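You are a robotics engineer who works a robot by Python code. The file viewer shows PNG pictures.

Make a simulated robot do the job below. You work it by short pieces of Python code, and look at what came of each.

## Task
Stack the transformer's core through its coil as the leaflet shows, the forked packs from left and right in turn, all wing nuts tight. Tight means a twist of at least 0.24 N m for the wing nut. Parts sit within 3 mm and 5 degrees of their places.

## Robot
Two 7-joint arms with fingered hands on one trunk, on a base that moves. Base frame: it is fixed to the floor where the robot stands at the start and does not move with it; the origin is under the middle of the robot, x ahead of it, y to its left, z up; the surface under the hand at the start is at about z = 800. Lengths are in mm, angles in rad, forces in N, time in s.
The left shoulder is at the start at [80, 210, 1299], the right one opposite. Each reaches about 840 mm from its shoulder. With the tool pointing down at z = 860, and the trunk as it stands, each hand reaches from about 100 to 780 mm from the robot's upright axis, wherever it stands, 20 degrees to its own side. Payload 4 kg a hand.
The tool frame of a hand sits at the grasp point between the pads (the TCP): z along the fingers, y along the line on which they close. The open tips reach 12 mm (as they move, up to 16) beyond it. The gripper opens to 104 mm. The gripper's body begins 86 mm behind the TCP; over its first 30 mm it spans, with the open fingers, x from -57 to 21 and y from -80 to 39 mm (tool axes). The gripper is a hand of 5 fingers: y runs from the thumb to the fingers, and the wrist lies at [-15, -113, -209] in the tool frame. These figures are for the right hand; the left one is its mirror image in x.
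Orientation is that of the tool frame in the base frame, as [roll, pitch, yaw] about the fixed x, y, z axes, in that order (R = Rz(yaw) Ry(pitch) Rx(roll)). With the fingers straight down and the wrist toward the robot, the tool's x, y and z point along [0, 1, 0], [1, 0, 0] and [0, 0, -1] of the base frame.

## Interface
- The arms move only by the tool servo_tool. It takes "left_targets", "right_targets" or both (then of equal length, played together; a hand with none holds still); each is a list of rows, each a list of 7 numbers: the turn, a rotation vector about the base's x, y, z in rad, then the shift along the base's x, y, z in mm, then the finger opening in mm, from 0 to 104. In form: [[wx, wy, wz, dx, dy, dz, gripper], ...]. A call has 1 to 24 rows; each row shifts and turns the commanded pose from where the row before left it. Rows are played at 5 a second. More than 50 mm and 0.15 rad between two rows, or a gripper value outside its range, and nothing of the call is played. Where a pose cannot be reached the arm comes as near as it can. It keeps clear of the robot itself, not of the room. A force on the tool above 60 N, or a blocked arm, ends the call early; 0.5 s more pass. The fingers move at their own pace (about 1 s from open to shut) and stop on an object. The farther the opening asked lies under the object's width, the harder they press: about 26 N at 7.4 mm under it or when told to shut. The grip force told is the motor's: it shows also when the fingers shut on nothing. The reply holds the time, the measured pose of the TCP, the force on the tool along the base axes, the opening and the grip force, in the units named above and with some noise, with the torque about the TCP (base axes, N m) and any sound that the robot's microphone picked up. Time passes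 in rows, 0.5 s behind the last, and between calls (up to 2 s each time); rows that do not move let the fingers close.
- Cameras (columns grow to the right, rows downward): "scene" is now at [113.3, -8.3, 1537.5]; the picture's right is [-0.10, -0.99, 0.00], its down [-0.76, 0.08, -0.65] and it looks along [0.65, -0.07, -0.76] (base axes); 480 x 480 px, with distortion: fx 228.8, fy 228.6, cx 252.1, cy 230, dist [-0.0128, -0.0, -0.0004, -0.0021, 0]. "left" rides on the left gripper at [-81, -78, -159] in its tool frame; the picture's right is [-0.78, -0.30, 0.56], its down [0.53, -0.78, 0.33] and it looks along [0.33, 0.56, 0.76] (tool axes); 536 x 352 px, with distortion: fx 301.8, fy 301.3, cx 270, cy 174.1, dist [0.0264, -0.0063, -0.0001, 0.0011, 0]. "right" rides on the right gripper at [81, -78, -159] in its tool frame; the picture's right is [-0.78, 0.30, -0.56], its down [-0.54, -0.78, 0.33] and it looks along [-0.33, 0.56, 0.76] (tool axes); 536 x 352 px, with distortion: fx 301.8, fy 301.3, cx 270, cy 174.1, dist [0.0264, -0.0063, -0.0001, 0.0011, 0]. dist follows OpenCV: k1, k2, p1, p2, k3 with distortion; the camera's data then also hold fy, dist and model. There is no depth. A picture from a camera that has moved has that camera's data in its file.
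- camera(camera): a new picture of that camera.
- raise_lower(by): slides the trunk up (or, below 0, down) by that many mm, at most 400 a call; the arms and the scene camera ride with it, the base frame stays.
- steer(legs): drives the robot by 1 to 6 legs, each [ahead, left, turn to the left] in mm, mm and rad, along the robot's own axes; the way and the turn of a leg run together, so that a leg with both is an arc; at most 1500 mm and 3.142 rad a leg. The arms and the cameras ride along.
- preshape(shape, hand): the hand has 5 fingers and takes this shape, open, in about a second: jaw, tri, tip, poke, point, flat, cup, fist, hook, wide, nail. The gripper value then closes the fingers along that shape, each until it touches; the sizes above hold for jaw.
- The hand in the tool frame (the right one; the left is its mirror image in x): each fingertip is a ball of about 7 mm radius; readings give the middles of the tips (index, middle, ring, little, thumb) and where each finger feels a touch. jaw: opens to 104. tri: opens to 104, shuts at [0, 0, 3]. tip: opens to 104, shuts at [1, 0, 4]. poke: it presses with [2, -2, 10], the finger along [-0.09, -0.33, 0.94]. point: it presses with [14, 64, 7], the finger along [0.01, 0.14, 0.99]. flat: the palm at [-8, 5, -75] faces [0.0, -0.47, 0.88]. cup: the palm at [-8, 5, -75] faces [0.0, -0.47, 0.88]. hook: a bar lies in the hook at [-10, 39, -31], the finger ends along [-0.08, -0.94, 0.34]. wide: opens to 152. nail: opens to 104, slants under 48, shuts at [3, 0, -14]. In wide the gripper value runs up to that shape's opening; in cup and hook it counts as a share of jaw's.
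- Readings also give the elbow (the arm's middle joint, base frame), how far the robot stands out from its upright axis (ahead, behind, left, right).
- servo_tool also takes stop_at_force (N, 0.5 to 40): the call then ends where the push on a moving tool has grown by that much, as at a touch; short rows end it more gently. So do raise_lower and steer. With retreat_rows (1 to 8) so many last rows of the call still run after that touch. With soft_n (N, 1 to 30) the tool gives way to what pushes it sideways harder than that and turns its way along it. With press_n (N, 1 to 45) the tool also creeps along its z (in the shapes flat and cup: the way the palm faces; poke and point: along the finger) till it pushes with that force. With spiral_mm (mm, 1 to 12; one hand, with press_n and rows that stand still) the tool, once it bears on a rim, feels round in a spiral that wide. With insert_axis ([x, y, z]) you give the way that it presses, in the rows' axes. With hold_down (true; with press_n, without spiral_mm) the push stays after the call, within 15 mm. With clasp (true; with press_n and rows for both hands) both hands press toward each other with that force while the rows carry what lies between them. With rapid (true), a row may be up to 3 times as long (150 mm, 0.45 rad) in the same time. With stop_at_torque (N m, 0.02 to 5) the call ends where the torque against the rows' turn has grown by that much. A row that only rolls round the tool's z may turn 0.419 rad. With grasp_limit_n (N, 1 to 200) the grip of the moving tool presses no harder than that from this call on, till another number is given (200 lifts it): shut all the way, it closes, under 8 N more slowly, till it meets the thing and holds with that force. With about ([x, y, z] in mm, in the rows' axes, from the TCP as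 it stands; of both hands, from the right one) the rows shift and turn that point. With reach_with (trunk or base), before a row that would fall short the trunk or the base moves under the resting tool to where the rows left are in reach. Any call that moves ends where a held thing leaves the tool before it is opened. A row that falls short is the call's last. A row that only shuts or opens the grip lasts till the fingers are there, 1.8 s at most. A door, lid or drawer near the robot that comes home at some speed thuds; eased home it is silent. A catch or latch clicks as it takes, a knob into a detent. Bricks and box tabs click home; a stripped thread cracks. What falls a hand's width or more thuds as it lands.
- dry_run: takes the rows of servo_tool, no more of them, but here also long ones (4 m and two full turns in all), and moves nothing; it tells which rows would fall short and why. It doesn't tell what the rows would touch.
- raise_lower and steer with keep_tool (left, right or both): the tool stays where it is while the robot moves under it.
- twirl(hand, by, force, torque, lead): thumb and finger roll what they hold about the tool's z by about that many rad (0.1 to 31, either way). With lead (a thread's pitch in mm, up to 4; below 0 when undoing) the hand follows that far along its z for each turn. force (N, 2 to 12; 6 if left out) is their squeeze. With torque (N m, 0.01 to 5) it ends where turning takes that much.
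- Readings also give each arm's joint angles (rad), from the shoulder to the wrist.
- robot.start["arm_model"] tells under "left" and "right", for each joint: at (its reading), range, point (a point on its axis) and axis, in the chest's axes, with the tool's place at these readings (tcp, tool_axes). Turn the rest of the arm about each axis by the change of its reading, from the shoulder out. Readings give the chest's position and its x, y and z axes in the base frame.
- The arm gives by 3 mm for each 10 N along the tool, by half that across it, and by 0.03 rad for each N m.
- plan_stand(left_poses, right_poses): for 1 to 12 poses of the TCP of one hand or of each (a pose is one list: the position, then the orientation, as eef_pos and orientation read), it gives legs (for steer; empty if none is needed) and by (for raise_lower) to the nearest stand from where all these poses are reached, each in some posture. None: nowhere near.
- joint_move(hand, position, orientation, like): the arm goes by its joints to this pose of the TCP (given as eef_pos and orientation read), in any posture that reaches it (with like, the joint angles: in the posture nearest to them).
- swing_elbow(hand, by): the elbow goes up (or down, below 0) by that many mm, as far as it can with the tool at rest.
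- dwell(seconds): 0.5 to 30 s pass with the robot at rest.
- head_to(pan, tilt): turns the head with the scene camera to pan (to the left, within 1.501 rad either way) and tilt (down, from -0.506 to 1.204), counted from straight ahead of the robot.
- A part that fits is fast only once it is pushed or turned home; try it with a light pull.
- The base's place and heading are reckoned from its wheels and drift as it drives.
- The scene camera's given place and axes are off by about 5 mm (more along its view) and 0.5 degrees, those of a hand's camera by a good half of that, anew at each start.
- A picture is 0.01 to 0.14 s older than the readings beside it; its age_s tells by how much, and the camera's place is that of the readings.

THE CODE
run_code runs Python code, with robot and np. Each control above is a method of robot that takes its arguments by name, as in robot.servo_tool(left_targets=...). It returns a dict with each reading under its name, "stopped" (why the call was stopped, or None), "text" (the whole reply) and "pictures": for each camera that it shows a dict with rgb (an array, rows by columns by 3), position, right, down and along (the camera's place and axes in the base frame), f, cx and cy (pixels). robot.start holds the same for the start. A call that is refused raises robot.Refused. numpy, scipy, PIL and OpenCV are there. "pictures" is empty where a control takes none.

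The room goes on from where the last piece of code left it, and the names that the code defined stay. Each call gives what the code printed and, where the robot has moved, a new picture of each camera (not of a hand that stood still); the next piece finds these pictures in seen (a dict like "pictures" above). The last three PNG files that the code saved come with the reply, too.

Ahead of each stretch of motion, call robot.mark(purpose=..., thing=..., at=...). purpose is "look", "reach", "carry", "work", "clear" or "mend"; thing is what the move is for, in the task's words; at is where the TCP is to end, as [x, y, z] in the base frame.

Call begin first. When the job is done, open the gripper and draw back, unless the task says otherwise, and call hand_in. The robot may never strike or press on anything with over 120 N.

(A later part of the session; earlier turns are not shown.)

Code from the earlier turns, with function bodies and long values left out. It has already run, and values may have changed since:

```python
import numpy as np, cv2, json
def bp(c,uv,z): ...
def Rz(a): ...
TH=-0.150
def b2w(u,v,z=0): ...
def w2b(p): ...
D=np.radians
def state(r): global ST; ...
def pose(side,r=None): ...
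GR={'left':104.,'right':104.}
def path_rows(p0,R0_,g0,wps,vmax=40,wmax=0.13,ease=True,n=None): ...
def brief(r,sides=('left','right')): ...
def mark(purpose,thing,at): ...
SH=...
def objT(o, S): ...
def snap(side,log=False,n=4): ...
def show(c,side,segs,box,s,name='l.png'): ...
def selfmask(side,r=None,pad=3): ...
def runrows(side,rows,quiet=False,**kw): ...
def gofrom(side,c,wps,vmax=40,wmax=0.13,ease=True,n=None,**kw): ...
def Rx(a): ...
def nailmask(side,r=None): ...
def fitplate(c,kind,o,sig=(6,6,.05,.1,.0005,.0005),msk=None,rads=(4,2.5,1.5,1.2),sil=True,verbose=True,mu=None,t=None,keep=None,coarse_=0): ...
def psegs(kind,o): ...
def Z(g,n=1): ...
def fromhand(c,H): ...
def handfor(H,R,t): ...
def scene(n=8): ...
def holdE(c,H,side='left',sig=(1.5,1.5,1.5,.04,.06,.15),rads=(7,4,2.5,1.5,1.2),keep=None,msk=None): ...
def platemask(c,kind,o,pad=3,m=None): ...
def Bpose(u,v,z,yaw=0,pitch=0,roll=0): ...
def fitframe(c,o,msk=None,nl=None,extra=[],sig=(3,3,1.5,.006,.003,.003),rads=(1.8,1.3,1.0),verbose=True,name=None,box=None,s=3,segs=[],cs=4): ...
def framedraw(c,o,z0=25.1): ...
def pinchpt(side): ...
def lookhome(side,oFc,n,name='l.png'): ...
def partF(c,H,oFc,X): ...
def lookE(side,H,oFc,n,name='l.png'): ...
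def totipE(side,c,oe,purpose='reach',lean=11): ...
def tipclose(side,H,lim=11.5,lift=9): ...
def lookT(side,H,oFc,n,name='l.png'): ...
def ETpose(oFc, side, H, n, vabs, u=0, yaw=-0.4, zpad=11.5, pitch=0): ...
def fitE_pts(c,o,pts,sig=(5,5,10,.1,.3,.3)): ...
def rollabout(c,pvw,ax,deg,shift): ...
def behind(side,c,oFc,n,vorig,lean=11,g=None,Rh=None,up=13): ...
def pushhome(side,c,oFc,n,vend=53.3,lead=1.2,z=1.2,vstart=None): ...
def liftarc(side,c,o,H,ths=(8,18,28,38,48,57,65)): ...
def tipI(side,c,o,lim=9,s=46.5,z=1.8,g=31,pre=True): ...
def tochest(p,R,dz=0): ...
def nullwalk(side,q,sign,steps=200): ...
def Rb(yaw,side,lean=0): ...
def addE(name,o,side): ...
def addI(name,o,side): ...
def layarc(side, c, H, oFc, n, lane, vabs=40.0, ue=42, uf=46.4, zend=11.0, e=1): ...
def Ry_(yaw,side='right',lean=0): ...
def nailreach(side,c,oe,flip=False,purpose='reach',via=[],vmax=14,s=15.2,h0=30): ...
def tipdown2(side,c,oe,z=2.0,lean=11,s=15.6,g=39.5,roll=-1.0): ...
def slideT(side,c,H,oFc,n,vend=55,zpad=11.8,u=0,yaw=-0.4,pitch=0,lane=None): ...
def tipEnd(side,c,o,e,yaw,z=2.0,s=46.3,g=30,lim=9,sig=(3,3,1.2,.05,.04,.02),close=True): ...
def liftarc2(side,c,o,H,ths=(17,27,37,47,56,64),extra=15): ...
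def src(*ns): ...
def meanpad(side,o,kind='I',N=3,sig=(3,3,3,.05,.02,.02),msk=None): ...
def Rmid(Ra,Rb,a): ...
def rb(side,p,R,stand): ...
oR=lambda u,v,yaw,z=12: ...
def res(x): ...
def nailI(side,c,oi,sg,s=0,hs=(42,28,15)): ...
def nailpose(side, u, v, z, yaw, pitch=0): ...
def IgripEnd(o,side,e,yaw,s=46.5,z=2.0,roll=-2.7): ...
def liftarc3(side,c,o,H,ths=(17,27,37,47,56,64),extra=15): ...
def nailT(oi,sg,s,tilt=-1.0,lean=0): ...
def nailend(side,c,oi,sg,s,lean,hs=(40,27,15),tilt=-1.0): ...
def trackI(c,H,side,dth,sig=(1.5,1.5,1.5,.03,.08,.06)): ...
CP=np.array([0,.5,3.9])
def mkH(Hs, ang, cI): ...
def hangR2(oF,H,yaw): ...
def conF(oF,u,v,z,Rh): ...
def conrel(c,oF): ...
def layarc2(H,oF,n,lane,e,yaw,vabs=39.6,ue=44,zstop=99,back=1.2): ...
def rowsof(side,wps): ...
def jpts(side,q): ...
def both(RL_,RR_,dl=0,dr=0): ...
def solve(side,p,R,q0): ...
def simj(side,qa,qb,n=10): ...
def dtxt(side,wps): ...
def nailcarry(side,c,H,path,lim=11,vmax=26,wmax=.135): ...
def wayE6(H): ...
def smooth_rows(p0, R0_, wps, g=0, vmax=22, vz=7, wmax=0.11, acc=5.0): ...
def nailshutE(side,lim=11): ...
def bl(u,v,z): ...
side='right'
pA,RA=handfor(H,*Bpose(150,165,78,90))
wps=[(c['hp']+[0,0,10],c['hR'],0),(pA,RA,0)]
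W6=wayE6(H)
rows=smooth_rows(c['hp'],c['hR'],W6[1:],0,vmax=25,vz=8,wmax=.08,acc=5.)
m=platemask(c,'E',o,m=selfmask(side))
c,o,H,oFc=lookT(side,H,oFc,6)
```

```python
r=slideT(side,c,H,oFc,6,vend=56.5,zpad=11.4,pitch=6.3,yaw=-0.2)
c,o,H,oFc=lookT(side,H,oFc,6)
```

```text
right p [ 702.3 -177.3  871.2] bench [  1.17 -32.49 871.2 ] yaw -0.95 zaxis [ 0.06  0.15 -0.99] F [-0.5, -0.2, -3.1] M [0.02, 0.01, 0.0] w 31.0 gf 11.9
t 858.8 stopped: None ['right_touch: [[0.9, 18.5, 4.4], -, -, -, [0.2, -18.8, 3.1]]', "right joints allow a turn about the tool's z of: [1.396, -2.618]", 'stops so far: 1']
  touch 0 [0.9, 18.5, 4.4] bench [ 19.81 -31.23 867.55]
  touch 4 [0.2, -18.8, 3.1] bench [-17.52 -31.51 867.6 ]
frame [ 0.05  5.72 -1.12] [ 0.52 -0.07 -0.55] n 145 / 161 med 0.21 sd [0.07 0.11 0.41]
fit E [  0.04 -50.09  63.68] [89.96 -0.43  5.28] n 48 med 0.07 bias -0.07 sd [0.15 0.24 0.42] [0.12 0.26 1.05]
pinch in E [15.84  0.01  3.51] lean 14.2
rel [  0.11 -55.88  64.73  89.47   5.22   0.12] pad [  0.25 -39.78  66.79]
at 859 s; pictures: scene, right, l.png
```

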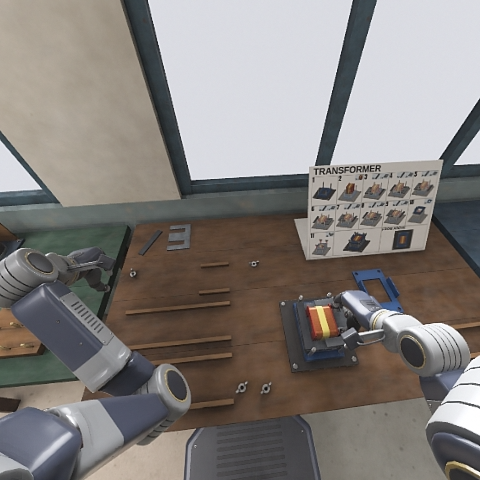

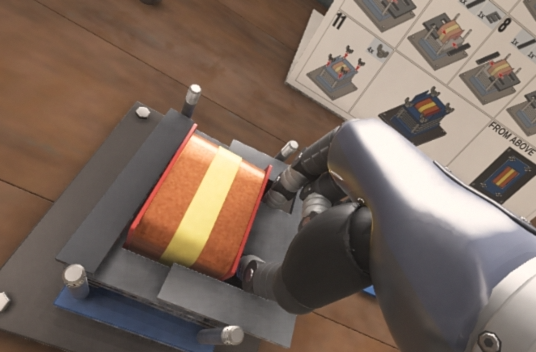

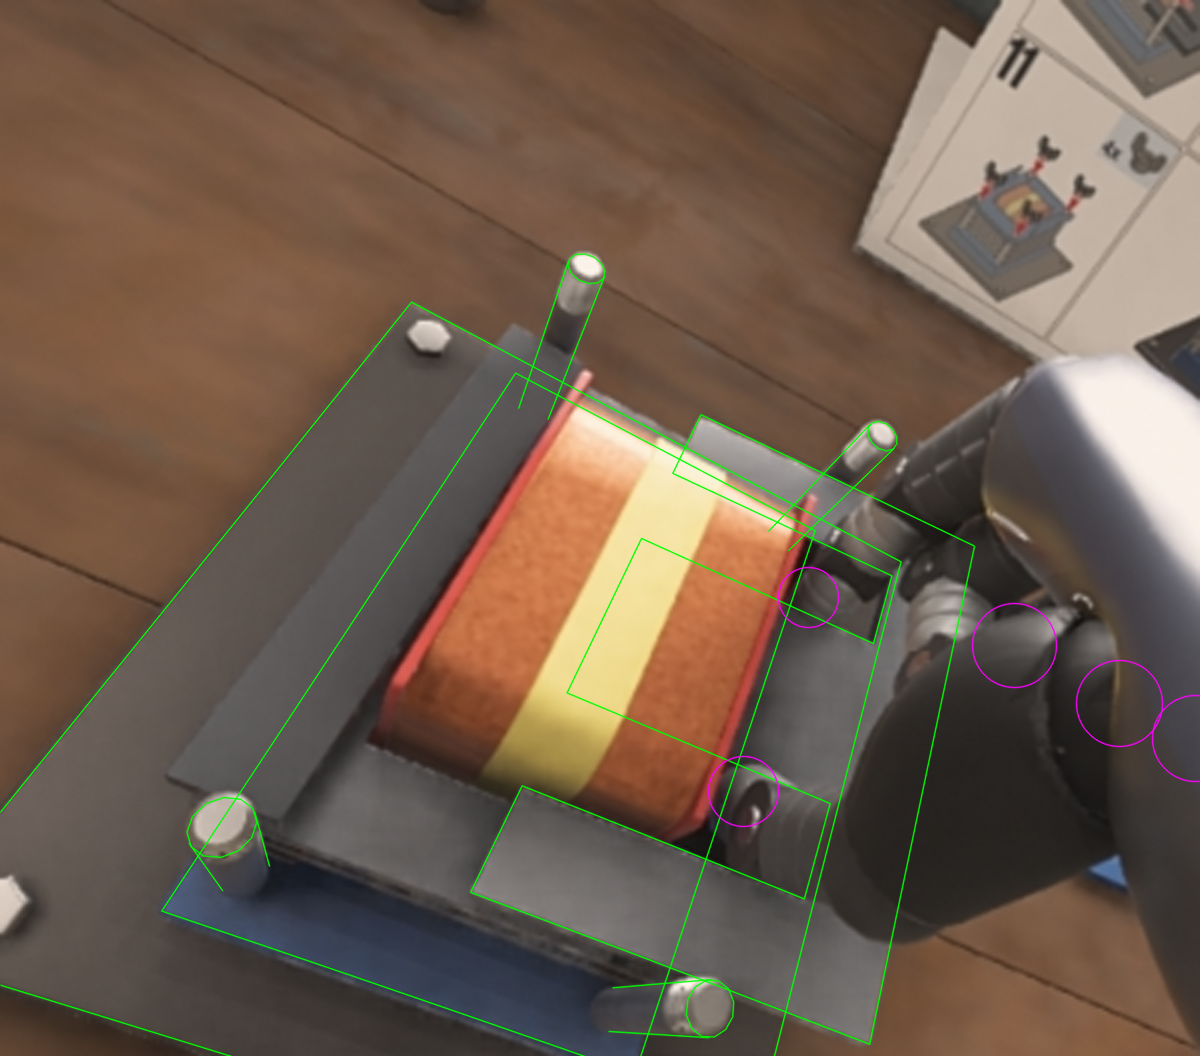

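```python
r=runrows(side,Z(39,2),quiet=True); print(r['right_ft_force'],r.get('right_touch'),r['right_gripper_width'])
c=snap(side)
c,o,oFc=behind(side,c,oFc,6,55.9)
```

```text
[0.5, -0.5, -0.5] None 37.7
right p [ 695.4 -225.3  857.7] bench [  1.52 -80.98 857.7 ] yaw 0.12 zaxis [ 0.04  0.18 -0.98] F [0.4, -0.8, -1.1] M [-0.01, 0.0, 0.04] w 37.7 gf 0.0
t 862.2 stopped: None ["right joints allow a turn about the tool's z of: [1.571, -2.793]", 'stops so far: 1']
fit E [ -0.07 -49.87  53.18] [89.96 -0.32  0.02] n 137 med 0.08 bias 0.02 sd [0.07 0.04 0.21] [0.06 0.14 0.43]
frame [-0.52  6.37 -1.95] [ 0.35 -0.06 -0.54] n 126 / 135 med 0.26 sd [0.07 0.12 0.39]
rel [  0.63 -56.3   55.06  89.62  -0.04   0.22]
[[ 27.33 -88.52  55.26]
 [-28.77 -88.98  56.52]]
at 862 s; pictures: scene, right, l.png
```

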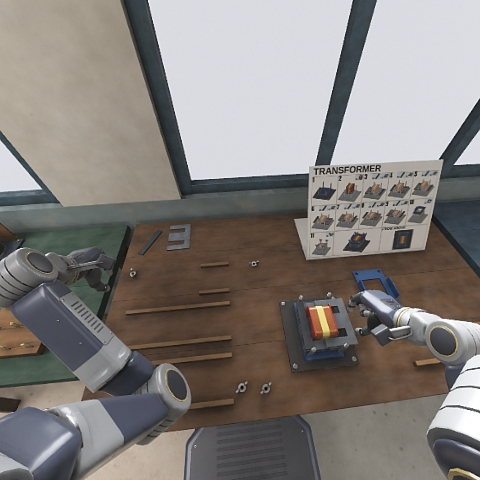

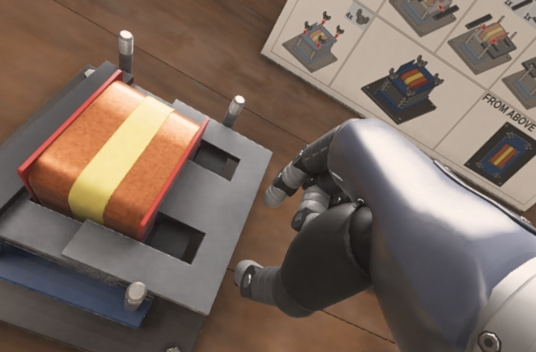

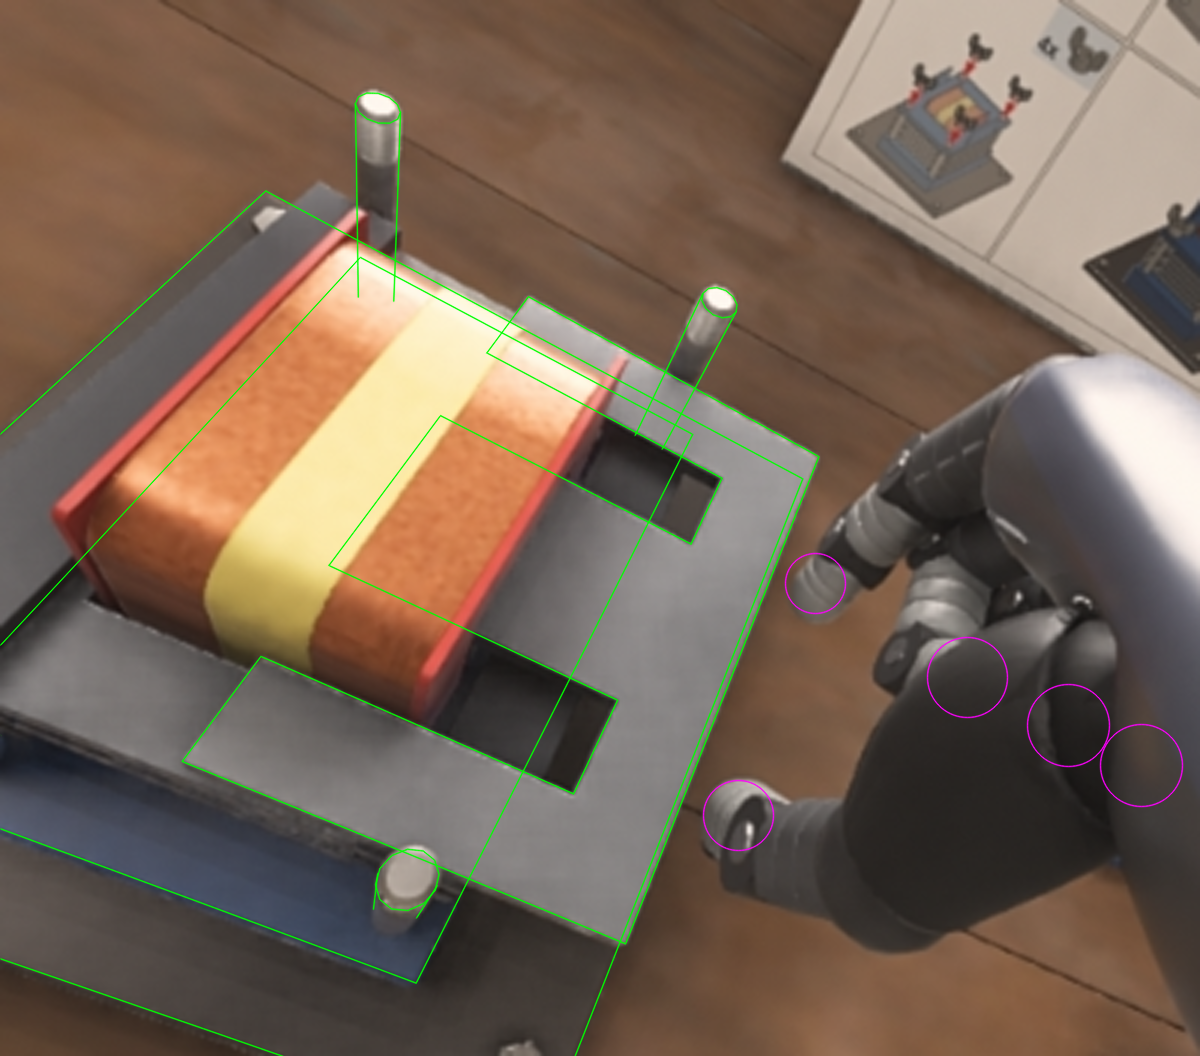

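```python
r=pushhome(side,c,oFc,6,vend=53.5,lead=0.5,z=0.4)
c,o,oFc=lookhome(side,oFc,6)
```

```text
right p [ 702.7 -190.5  858.4] bench [  3.54 -45.48 858.4 ] yaw 0.5 zaxis [ 0.03  0.19 -0.98] F [0.0, -1.3, 0.1] M [-0.01, 0.01, -0.03] w 40.0 gf 0.1
t 864.5 stopped: None ['right_touch: [[6.3, 26.2, 4.5], -, -, -, [7.0, -26.7, 3.9]]', "right joints allow a turn about the tool's z of: [1.396, -2.618]", 'stops so far: 1']
  touch 0 [6.3, 26.2, 4.5] bench [ 29.7  -38.21 855.37]
  touch 4 [7.0, -26.7, 3.9] bench [-23.21 -38.1  855.7 ]
frame [ 0.36  4.9  -0.79] [ 0.42 -0.06 -0.24] n 138 / 166 med 0.21 sd [0.08 0.1  0.3 ]
balls [[ 27.12 -53.13  55.39]
 [-26.98 -53.61  56.5 ]]
fit E [  1.03 -22.85  54.75] [90.16 -0.11  0.02] n 60 med 0.08 bias 0.13 sd [0.13 0.07 0.34] [0.09 0.17 0.28]
rel [  0.71 -27.8   55.51  89.74  -0.04   0.13]
at 865 s; pictures: scene, right, l.png
```

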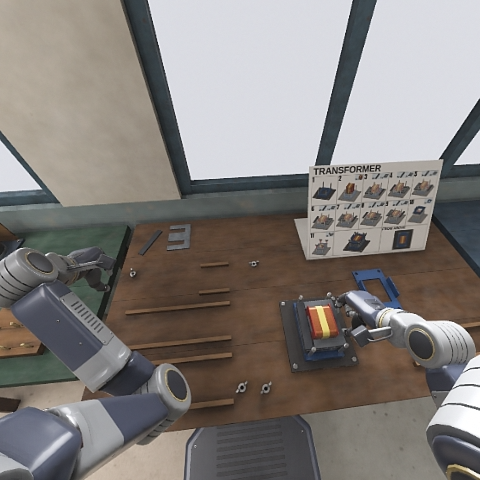

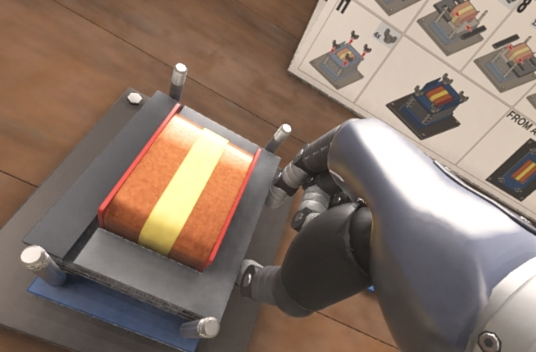

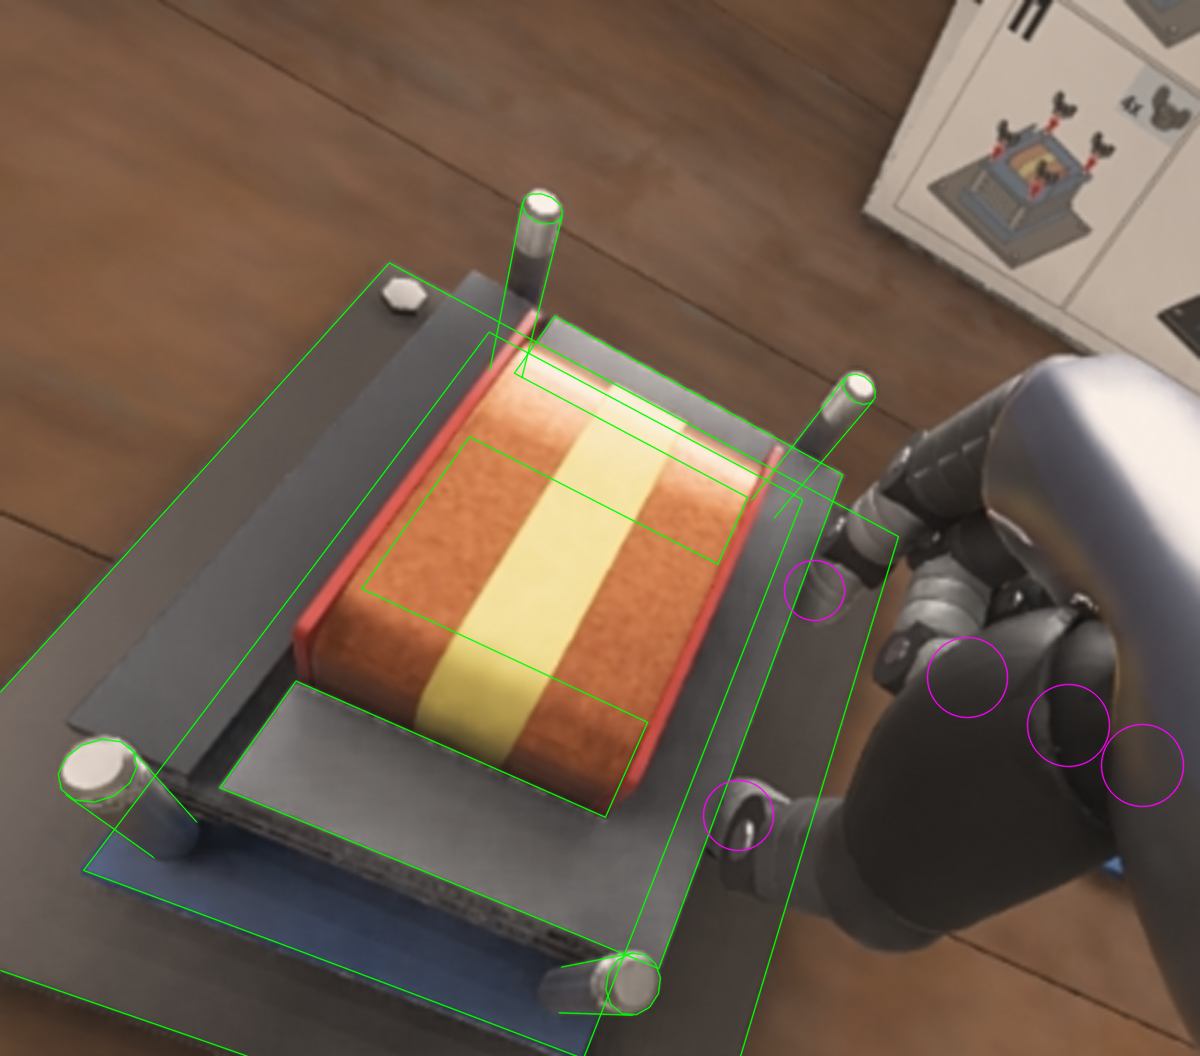

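```python
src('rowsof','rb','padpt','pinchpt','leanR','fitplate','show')
cl=snap('left'); print(pose('left')[0], w2b(pose('left')[0]))
oI5=np.array([349,507.8,-1,D(-25.4),0,0]); oE4=np.array([366.4,389.3,-1,D(92),0,0])
show(cl,'left',psegs('I',oI5)+psegs('E',oE4),(0,0,536,352),2)
```

```text
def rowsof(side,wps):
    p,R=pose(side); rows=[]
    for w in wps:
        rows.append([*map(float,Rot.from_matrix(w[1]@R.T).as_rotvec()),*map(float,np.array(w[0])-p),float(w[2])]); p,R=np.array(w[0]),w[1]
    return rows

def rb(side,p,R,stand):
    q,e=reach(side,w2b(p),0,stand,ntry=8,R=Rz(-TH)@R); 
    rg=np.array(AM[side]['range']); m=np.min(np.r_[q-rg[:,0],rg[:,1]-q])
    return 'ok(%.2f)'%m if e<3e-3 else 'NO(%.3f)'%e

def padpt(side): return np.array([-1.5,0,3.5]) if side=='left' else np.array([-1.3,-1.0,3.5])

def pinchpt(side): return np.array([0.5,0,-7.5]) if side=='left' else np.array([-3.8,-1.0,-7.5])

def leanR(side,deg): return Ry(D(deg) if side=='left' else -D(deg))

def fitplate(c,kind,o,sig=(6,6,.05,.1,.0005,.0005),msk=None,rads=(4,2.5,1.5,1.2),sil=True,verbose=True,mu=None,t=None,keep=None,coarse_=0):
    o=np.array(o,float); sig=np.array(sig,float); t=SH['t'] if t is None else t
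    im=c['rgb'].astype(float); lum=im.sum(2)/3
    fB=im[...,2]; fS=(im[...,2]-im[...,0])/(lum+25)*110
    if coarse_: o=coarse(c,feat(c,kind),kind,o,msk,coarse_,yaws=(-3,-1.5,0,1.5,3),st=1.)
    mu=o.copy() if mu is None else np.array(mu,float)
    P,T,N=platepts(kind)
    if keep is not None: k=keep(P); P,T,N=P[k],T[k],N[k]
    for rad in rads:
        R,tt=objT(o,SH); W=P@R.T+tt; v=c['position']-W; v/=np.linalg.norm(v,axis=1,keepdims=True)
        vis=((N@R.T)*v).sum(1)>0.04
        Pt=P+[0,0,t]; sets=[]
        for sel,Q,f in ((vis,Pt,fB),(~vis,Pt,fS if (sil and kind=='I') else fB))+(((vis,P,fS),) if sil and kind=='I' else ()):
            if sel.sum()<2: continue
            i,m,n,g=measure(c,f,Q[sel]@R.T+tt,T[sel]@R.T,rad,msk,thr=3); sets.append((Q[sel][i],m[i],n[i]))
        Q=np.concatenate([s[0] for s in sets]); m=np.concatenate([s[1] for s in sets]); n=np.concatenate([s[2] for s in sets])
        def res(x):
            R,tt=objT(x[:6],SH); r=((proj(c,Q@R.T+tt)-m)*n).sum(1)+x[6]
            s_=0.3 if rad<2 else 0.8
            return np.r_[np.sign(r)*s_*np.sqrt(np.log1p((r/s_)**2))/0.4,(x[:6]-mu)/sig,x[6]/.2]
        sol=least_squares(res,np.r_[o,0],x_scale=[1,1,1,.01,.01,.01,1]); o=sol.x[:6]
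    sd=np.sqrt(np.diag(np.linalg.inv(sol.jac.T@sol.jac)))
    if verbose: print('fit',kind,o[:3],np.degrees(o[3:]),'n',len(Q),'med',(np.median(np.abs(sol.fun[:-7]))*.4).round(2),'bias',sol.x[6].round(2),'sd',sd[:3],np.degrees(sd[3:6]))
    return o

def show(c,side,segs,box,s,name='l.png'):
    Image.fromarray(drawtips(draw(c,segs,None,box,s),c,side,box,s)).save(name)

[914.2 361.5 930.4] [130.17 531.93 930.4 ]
at 865 s; pictures: l.png
```

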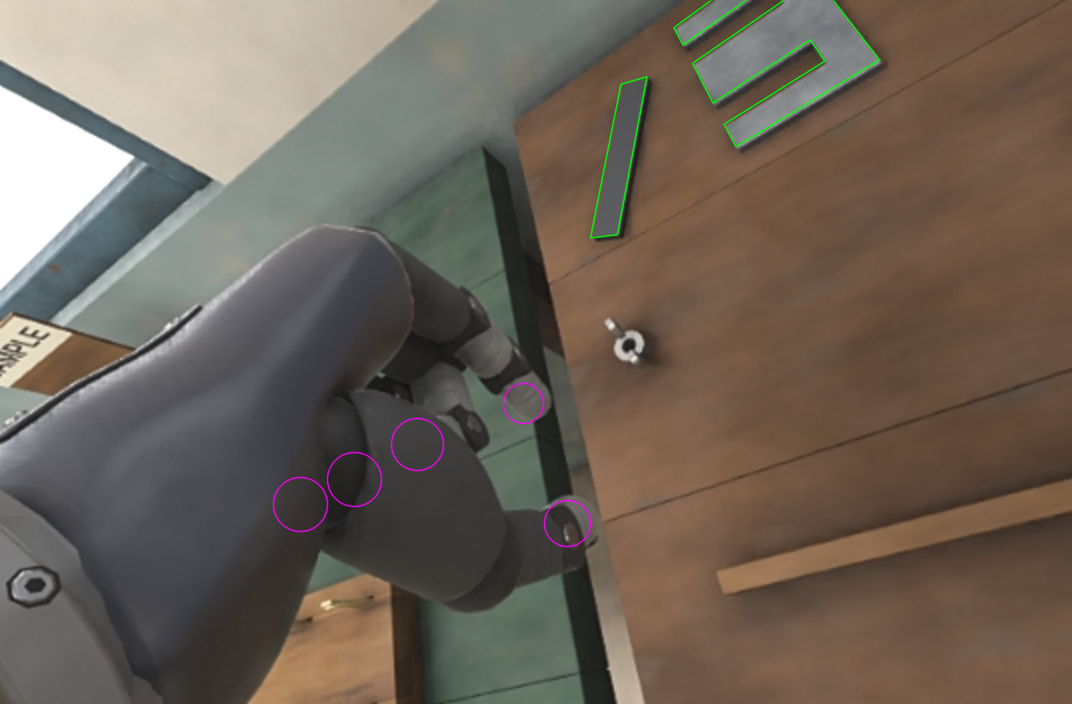

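```python
side='left'
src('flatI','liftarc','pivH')
oI5=fitplate(cl,'I',oI5,sig=(3,3,1,.05,.001,.001),msk=selfmask('left'),coarse_=3)
pg,Rg=nailT(oI5,1,-10.5,lean=-6); print(w2b(pg),Rg[:,2])
R90=Ry_(90,'left',6)@Rx(D(-1))
def nailat(u,v,z,R): return b2w(u,v,800+z)-R@pinchpt('left')
print(dtxt('left',[(pg+[0,0,55],Rg,29),(pg,Rg,29),(nailat(265,462,0,R90),R90,0),(nailat(175,450,0,R90),R90,0),(nailat(108,450,14,R90),R90,0),(b2w(72,450,850),Ry_(90,'left'),30),(b2w(72,450,820),Ry_(90,'left'),30),(b2w(135,450,915),Ry_(90,'left'),0),(b2w(110,330,980),Ry_(20,'left'),0),(b2w(50,130,1007),Ry_(-50,'left'),0),(b2w(0,-45,1007),Ry_(-90,'left'),0),(b2w(44,-32,870),Ry_(-90,'left'),0)]))
pr,Rr=pose('right'); Rp=Ry_(0,'right',11)
print(dtxt('right',[(pr+Rz(TH)@[0,-25,3],Rr,39),(b2w(10,-290,915),Rp,39)]))
```

```text
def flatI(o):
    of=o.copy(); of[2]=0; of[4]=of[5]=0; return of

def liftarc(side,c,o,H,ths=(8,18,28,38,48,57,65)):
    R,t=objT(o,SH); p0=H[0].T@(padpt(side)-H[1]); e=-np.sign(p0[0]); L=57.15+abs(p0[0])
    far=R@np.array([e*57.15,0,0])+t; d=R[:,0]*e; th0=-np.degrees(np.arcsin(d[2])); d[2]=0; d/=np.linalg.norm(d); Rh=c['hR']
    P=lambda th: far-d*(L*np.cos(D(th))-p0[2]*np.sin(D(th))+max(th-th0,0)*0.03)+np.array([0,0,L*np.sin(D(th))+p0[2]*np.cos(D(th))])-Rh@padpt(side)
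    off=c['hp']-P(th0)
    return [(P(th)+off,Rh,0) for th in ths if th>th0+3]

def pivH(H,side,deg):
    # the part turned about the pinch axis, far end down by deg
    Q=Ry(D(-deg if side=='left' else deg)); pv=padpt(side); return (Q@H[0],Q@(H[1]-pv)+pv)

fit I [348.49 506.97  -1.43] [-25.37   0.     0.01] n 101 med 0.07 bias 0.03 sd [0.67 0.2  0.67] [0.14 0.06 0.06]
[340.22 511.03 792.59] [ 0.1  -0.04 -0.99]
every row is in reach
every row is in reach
at 865 s; pictures: scene
```

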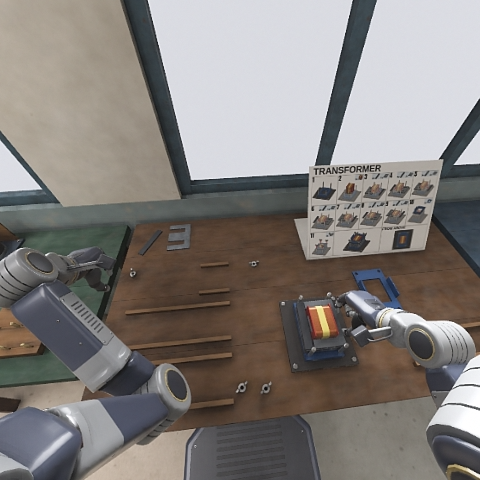

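```python
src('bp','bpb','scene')
cs_=scene()
for z in (740,770,800,830,860): print(z,w2b(bp(cl,(242.5,74),z)),w2b(bp(cs_,(131,226),z)))
print('our corner',w2b(bp(cl,(257.5,61),800)))
```

```text
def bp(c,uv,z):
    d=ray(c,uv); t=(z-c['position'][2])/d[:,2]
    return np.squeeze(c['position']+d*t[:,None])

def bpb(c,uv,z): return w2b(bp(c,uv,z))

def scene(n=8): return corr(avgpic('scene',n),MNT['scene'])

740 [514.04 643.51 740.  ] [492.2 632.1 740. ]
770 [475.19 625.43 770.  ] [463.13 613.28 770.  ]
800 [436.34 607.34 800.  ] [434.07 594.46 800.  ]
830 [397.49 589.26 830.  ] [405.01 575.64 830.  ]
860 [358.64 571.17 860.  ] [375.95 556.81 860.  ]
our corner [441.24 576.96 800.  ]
at 865 s; pictures: none, as the robot has not moved
```

```python
mark('reach','straight pack',pg)
r=state(robot.preshape(shape='nail',hand='left')); GR['left']=104
pl,Rl=pose('left'); pr,Rr=pose('right')
RL_=path_rows(pl,Rl,104,[(pg+[0,0,62],Rg,29)],vmax=34,wmax=.13)
RR_=path_rows(pr,Rr,39,[(pr+Rz(TH)@[0,-25,3],Rr,39),(b2w(10,-290,915),Rp,39)],vmax=32)
a,b=both(RL_,RR_); print(len(a))
r=state(robot.servo_tool(left_targets=a,right_targets=b)); GR['left']=29; GR['right']=39; brief(r,('left','right'))
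c=snap('left'); oI5=fitplate(c,'I',oI5,sig=(3,3,1,.05,.001,.001),msk=nailmask('left'),coarse_=3)
show(c,'left',psegs('I',oI5),(0,0,536,352),2)
```

```text
10
left p [1120.4  308.   853.3] bench [342.05 509.84 853.3 ] yaw 64.77 zaxis [ 0.1  -0.04 -0.99] F [-0.2, -0.3, 0.6] M [-0.05, 0.0, 0.01] w 29.1 gf 0.0
right p [ 671.8 -432.5  914.2] bench [   9.15 -289.38  914.2 ] yaw 0.1 zaxis [ 0.04  0.19 -0.98] F [-1.0, -0.3, -0.3] M [0.03, 0.03, -0.03] w 40.6 gf 0.0
t 867.9 stopped: None ["left joints allow a turn about the tool's z of: [2.443, -0.873]", "right joints allow a turn about the tool's z of: [1.92, -1.396]", 'stops so far: 1']
fit I [350.68 505.98  -1.41] [-25.26   0.     0.01] n 87 med 0.09 bias 0.05 sd [0.16 0.37 0.95] [0.11 0.06 0.06]
at 868 s; pictures: scene, right, left, l.png
```

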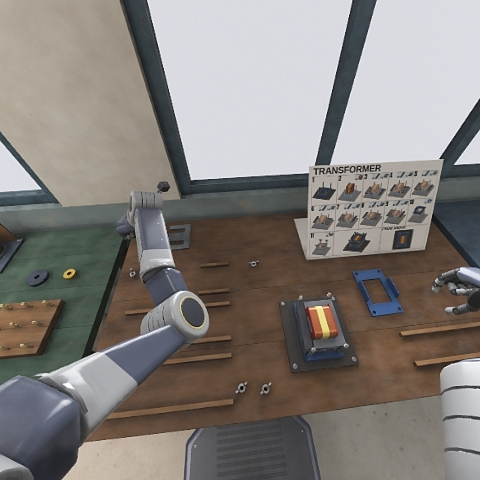

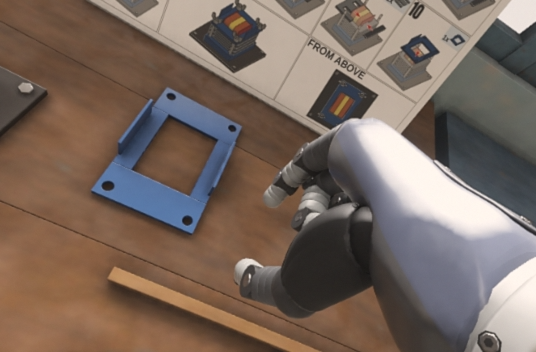

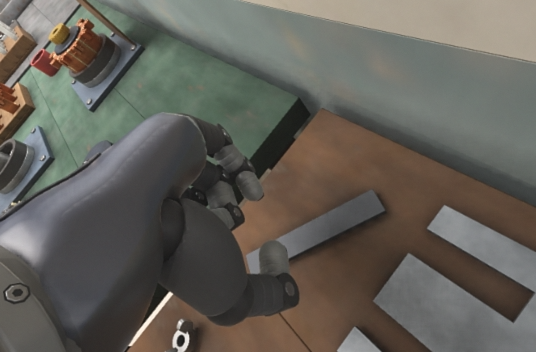

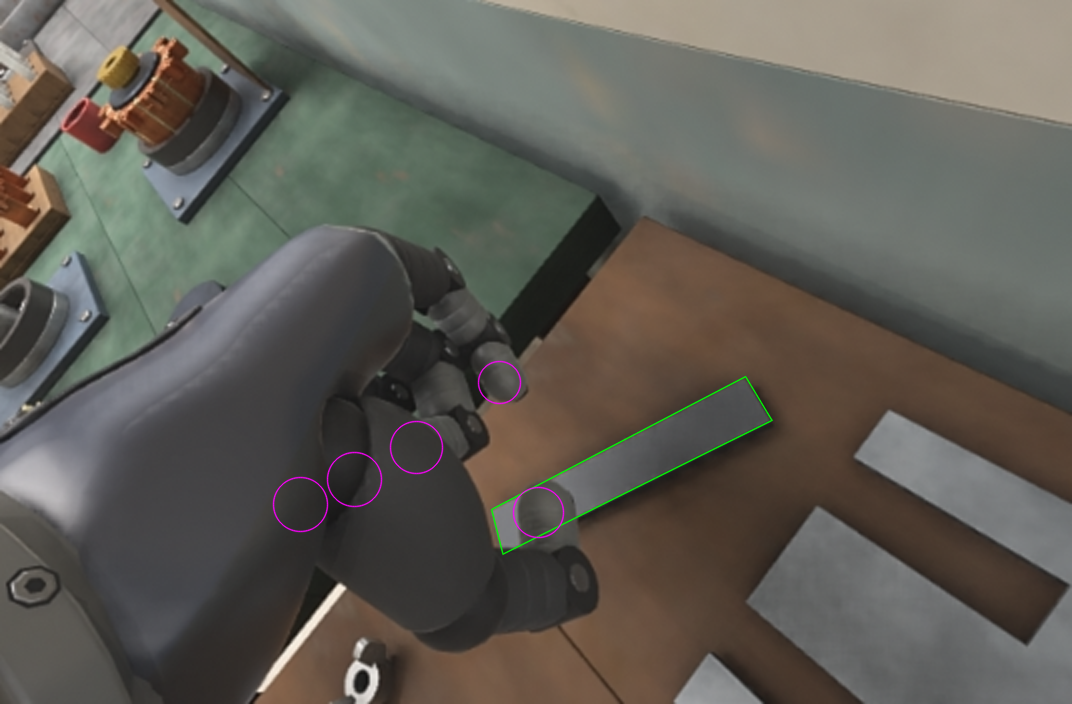

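```python
oE4=fitplate(cl,'E',oE4,sig=(3,3,1,.05,.001,.001),msk=selfmask('left'),coarse_=3)
RE,tE=objT(oE4,SH); Ec=[w2b(RE@np.array([x,y,0])+tE)[:2] for x,y in ((-19,-57.15),(57.15,-57.15),(57.15,57.15),(-19,57.15))]; print(np.round(Ec,1))
print('nut',w2b(bp(cl,(630/2,344/2),811)),w2b(bp(cl,(608/2,323/2),821)),w2b(bp(cl,(635/2,360/2),821)))
Epoly=np.array(Ec,np.float32)
def clear(u,v,yaw):
    y=np.array([np.cos(D(yaw)),np.sin(D(yaw))]); x=np.array([-y[1],y[0]]); P=np.array([u,v])
    th=[P+y*k for k in (-15,-26,-38)]; fi=[P+y*k for k in (15,26,38)]+[P+x*17+y*k for k in (10,25,38)]; hi=[P+x*a+y*k for a in (34,50) for k in (10,25,38)]
    bar=[P-x*a+y*b for a in np.linspace(-46.6,67.6,8) for b in (-9.5,9.5)]
    dE=lambda q: -cv2.pointPolygonTest(Epoly,(float(q[0]),float(q[1])),True); dN=lambda q: np.linalg.norm(q-[220,532])-17.5
    return np.round([min(dE(q) for q in th)-9,min(dE(q) for q in bar),min(dN(q) for q in fi)-9,min(dN(q) for q in hi)-9,min(dN(q) for q in bar)],0)
way=[(341,510,65),(300,500,80),(275,484,92),(255,465,98),(225,455,98),(175,450,90)]
for a,b in zip(way[:-1],way[1:]):
    for f in (0,.33,.66): q=np.array(a)*(1-f)+np.array(b)*f; print(q.round(),clear(*q))
```

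```text
fit E [364.77 389.01  -1.65] [91.92  0.    0.  ] n 167 med 0.05 bias 0.07 sd [0.39 0.07 0.37] [0.09 0.05 0.06]
[[422.5 371.9]
 [420.  448. ]
 [305.7 444.2]
 [308.3 368.1]]
nut [217.13 532.18 811.  ] [229.07 537.42 821.  ] [201.87 528.37 821.  ]
[341 510  65] [22. 25. 83. 54. 58.]
[327. 507.  70.] [17. 28. 69. 37. 46.]
[314. 503.  75.] [14. 30. 55. 22. 34.]
[300 500  80] [13. 33. 41.  9. 21.]
[292. 495.  84.] [13. 32. 32. -1. 17.]
[284. 489.  88.] [ 16.  32.  22. -11.  18.]
[275 484  92] [ 20.  31.  12. -14.  23.]
[268. 478.  94.] [26. 27.  7. -6. 31.]
[262. 471.  96.] [31. 23.  6.  0. 38.]
[255 465  98] [37. 18.  8.  8. 44.]
[245. 462.  98.] [47. 17.  9. 13. 46.]
[235. 458.  98.] [57. 14. 11. 21. 48.]
[225 455  98] [67. 16. 13. 29. 50.]
[208. 453.  95.] [86. 30. 17. 39. 50.]
[192. 452.  93.] [104.  46.  25.  51.  52.]
at 868 s; pictures: none, as the robot has not moved
```

```python
way=[(341,510,65),(303,494,74),(274,467,92),(235,455,95),(175,450,90)]
print(np.min([clear(*(np.array(a)*(1-f)+np.array(b)*f)) for a,b in zip(way[:-1],way[1:]) for f in (0,.25,.5,.75)],0))
mark('reach','straight pack',pg)
oI5,r,ok=nailend('left',c,oI5,1,-10.5,-6,hs=(40,27,15))
if ok:
    c=snap('left',n=1); p0=c['hp']+c['hR']@pinchpt('left'); q0=w2b(p0); z0=q0[2]-800; print('pinch',q0)
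    y0=np.degrees(np.arctan2(c['hR'][1,1],c['hR'][0,1])-TH); yI=np.degrees(oI5[3])
    Rw=lambda yaw: Rz(D(yaw-90-yI))@c['hR']
    wps=[(nailat(q0[0]-6,q0[1]-2,z0+2.2,c['hR']),c['hR'],0)]+[(nailat(u,v,z0+2.4,Rw(y)),Rw(y),0) for u,v,y in way[1:]]+[(nailat(160,450,z0+10,Rw(90)),Rw(90),0),(nailat(148,450,z0+16,Rw(90)),Rw(90),0),(nailat(112,450,z0+16.5,Rw(90)),Rw(90),0),(nailat(108,450,z0+14,Rw(90)),Rw(90),0)]
    rows=smooth_rows(c['hp'],c['hR'],wps,0,vmax=21,vz=6,wmax=.12,acc=9.); print(len(rows))
    mark('carry','straight pack',wps[-1][0])
    r=runrows('left',rows)
    if not r['stopped']: r=runrows('left',Z(29,1),quiet=True)
c=snap('left'); show(c,'left',[],(0,0,536,352),2)
```

```text
[ 9.  8. 11. -4. 24.]
fit I [351.3  507.69  -1.39] [-25.38   0.01   0.01] n 82 med 0.13 bias 0.1 sd [0.12 0.23 0.49] [0.12 0.06 0.06]
down [342.91 512.2  793.  ] [-0.3, -1.7, 2.9] [None, None, None, None, [2.9, -24.9, -6.7]]
 shut 15.0 5.8 [-2.1, -1.4, 4.5] [[-0.3, 9.2, -9.8], None, None, None, [-0.2, -11.5, -9.8]] None
pinch [342.53 512.64 798.77]
15
left p [882.  282.5 806. ] bench [110.14 449.   806.  ] yaw 90.07 zaxis [ 0.11  0.   -0.99] F [2.5, -0.8, 3.1] M [-0.02, 0.04, 0.04] w 13.4 gf 6.3
t 876.6 stopped: None ['left_touch: [[0.1, 9.1, -8.9], -, -, -, [0.1, -9.9, -7.8]]', "left joints allow a turn about the tool's z of: [2.094, -2.443]", 'stops so far: 1']
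at 879 s; pictures: scene, left, l.png
```

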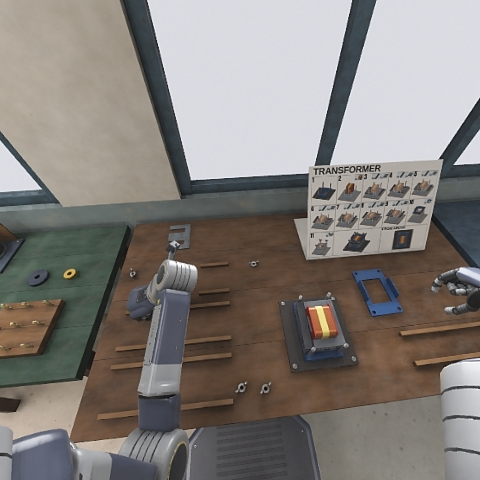

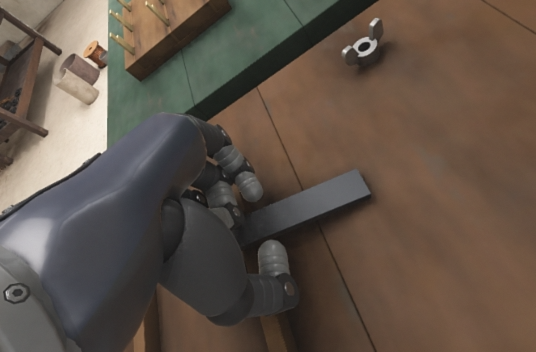

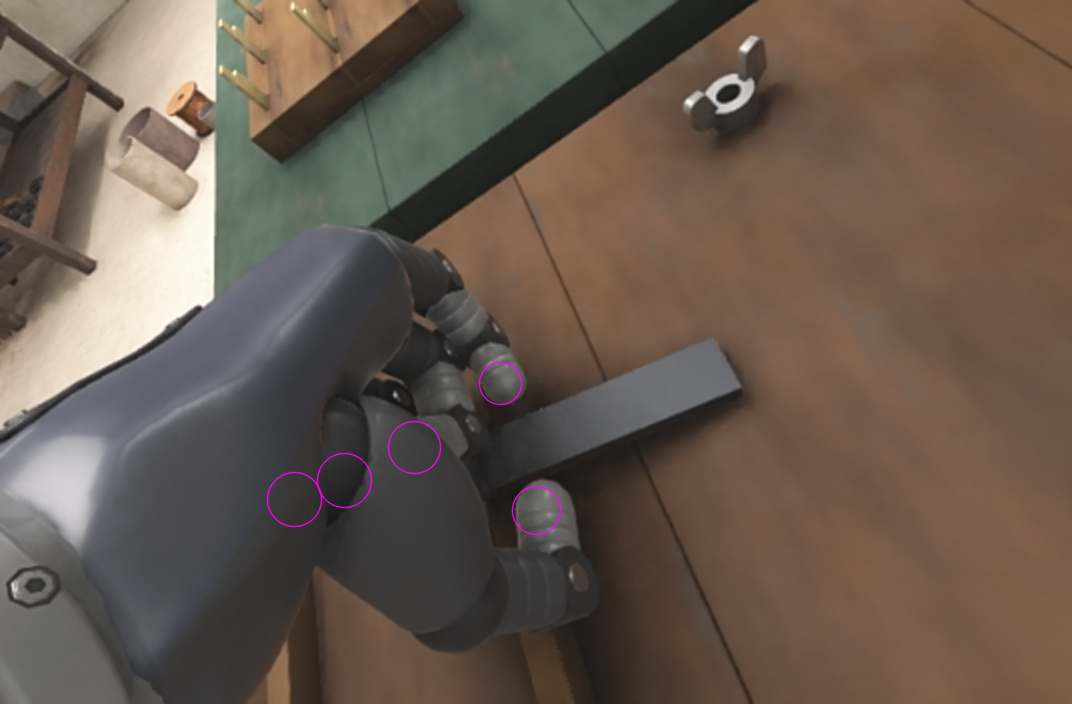

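```python
oI=np.array([120,450,8.8,0,0,D(10)])
oI=fitplate(c,'I',oI,sig=(4,4,2,.08,.03,.04),msk=nailmask('left'),coarse_=5)
show(c,'left',psegs('I',oI),(150,100,450,300),4)
```

```text
fit I [117.42 448.43   9.14] [-1.28 -0.53 10.7 ] n 73 med 0.07 bias 0.03 sd [0.13 0.75 1.49] [0.59 0.77 1.15]
at 879 s; pictures: l.png
```

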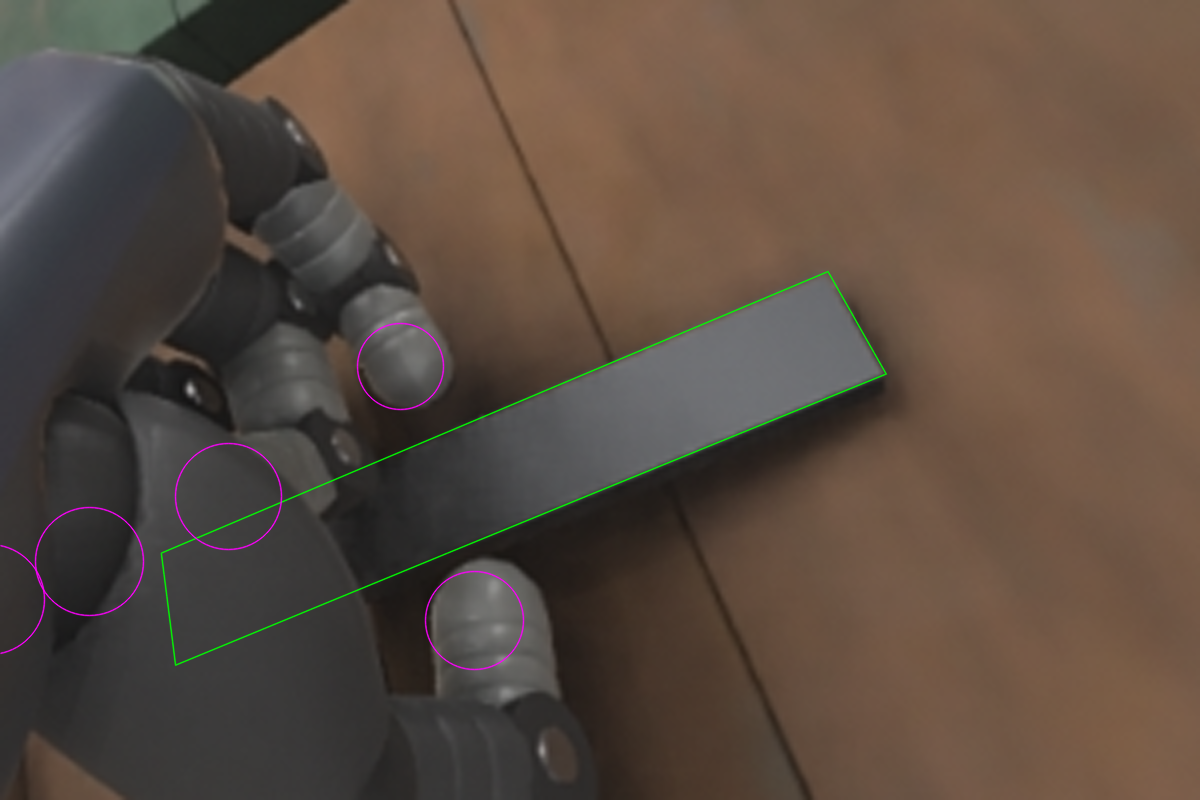

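```python
pg,Rg=IgripEnd(oI,'left',-1,90,s=46.3,z=3.5); mark('reach','straight pack',pg)
r=gofrom('left',c,[(c['hp']+[0,0,18],c['hR'],29),(pg+[0,0,33],Rg,29)],vmax=22,quiet=True)
r=state(robot.preshape(shape='tip',hand='left')); GR['left']=104
c=snap('left'); oI=fitplate(c,'I',oI,sig=(3,3,1.2,.05,.03,.02),msk=selfmask('left'),coarse_=3)
c,oI,H,r=tipEnd('left',c,oI,-1,90,z=3.5)
c,oI,H=meanpad('left',oI)
show(c,'left',psegs('I',oI),(180,100,480,320),4)
```

```text
fit I [116.82 446.83   9.05] [-0.96 -0.43 10.66] n 127 med 0.05 bias -0.01 sd [0.16 0.12 0.3 ] [0.33 0.7  0.76]
fit I [117.79 446.87   9.69] [-1.06 -0.52 10.75] n 128 med 0.1 bias 0.04 sd [0.16 0.13 0.3 ] [0.36 0.68 0.78]
down None None
fit I [117.15 448.09   9.87] [-1.04  0.13 10.79] n 127 med 0.1 bias -0.03 sd [0.17 0.14 0.28] [0.36 0.64 0.74]
pad in I [-46.98   0.77   3.79] thumb 3.8 index 3.5
fit I [117.04 448.1    9.78] [-1.14 -0.38 10.49] n 126 med 0.1 bias 0.06 sd [0.16 0.14 0.3 ] [0.36 0.63 0.73]
pad in part [[-46.9    0.7    3.85]
 [-46.87   0.59   4.21]
 [-46.87   0.61   4.14]]
at 884 s; pictures: scene, left, l.png
```

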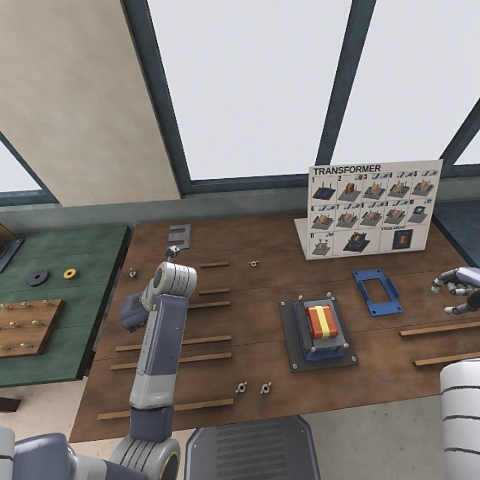

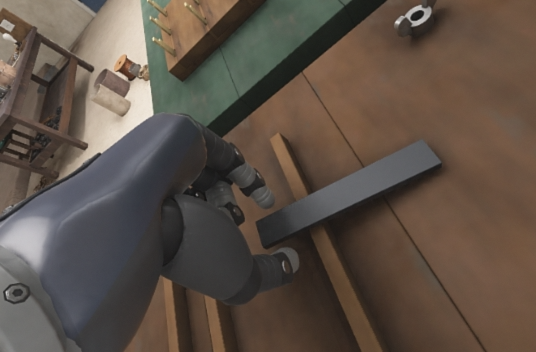

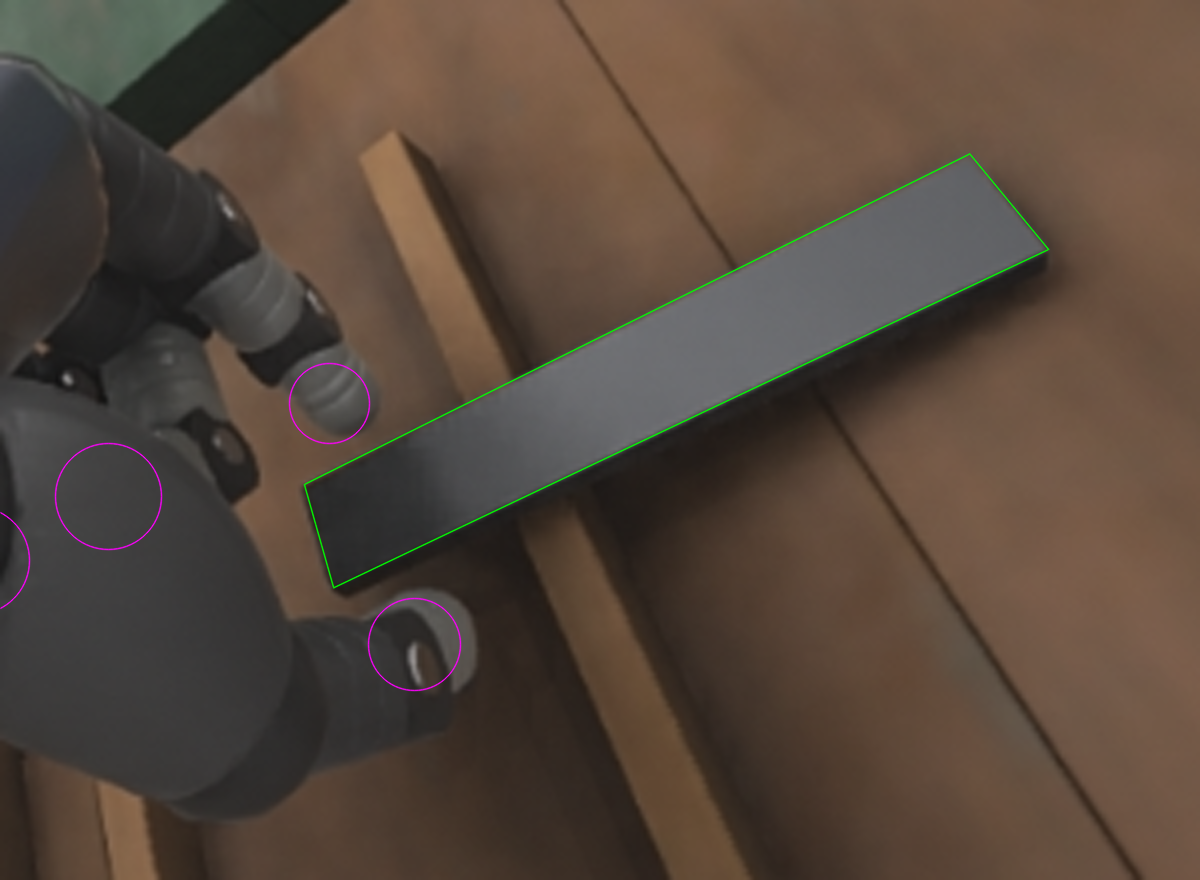

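```python
r=runrows('left',Z(0,1),grasp_limit_n=9,quiet=True); print(r['left_gripper_width'],r['left_gripper_force'],r.get('left_touch'),r['left_ft_force'])
c,oI,H=meanpad('left',oI)
print('contact',H[0].T@(CP-H[1]),'width axis',H[0][:,1])
show(c,'left',psegs('I',oI),(180,100,480,320),4)
```

```text
17.6 8.8 [[-1.4, 10.1, 2.7], None, None, None, [-0.6, -8.8, 2.5]] [-0.5, 0.1, 0.4]
fit I [117.61 449.02   9.57] [-2.19 -0.3  11.33] n 115 med 0.07 bias 0.14 sd [0.16 0.14 0.28] [0.35 0.59 0.72]
pad in part [[-47.33  -1.3    3.62]
 [-47.42  -1.18   3.19]
 [-47.41  -1.23   3.38]]
contact [-48.82  -0.75   2.72] width axis [-0.02  1.    0.04]
at 886 s; pictures: scene, left, l.png
```

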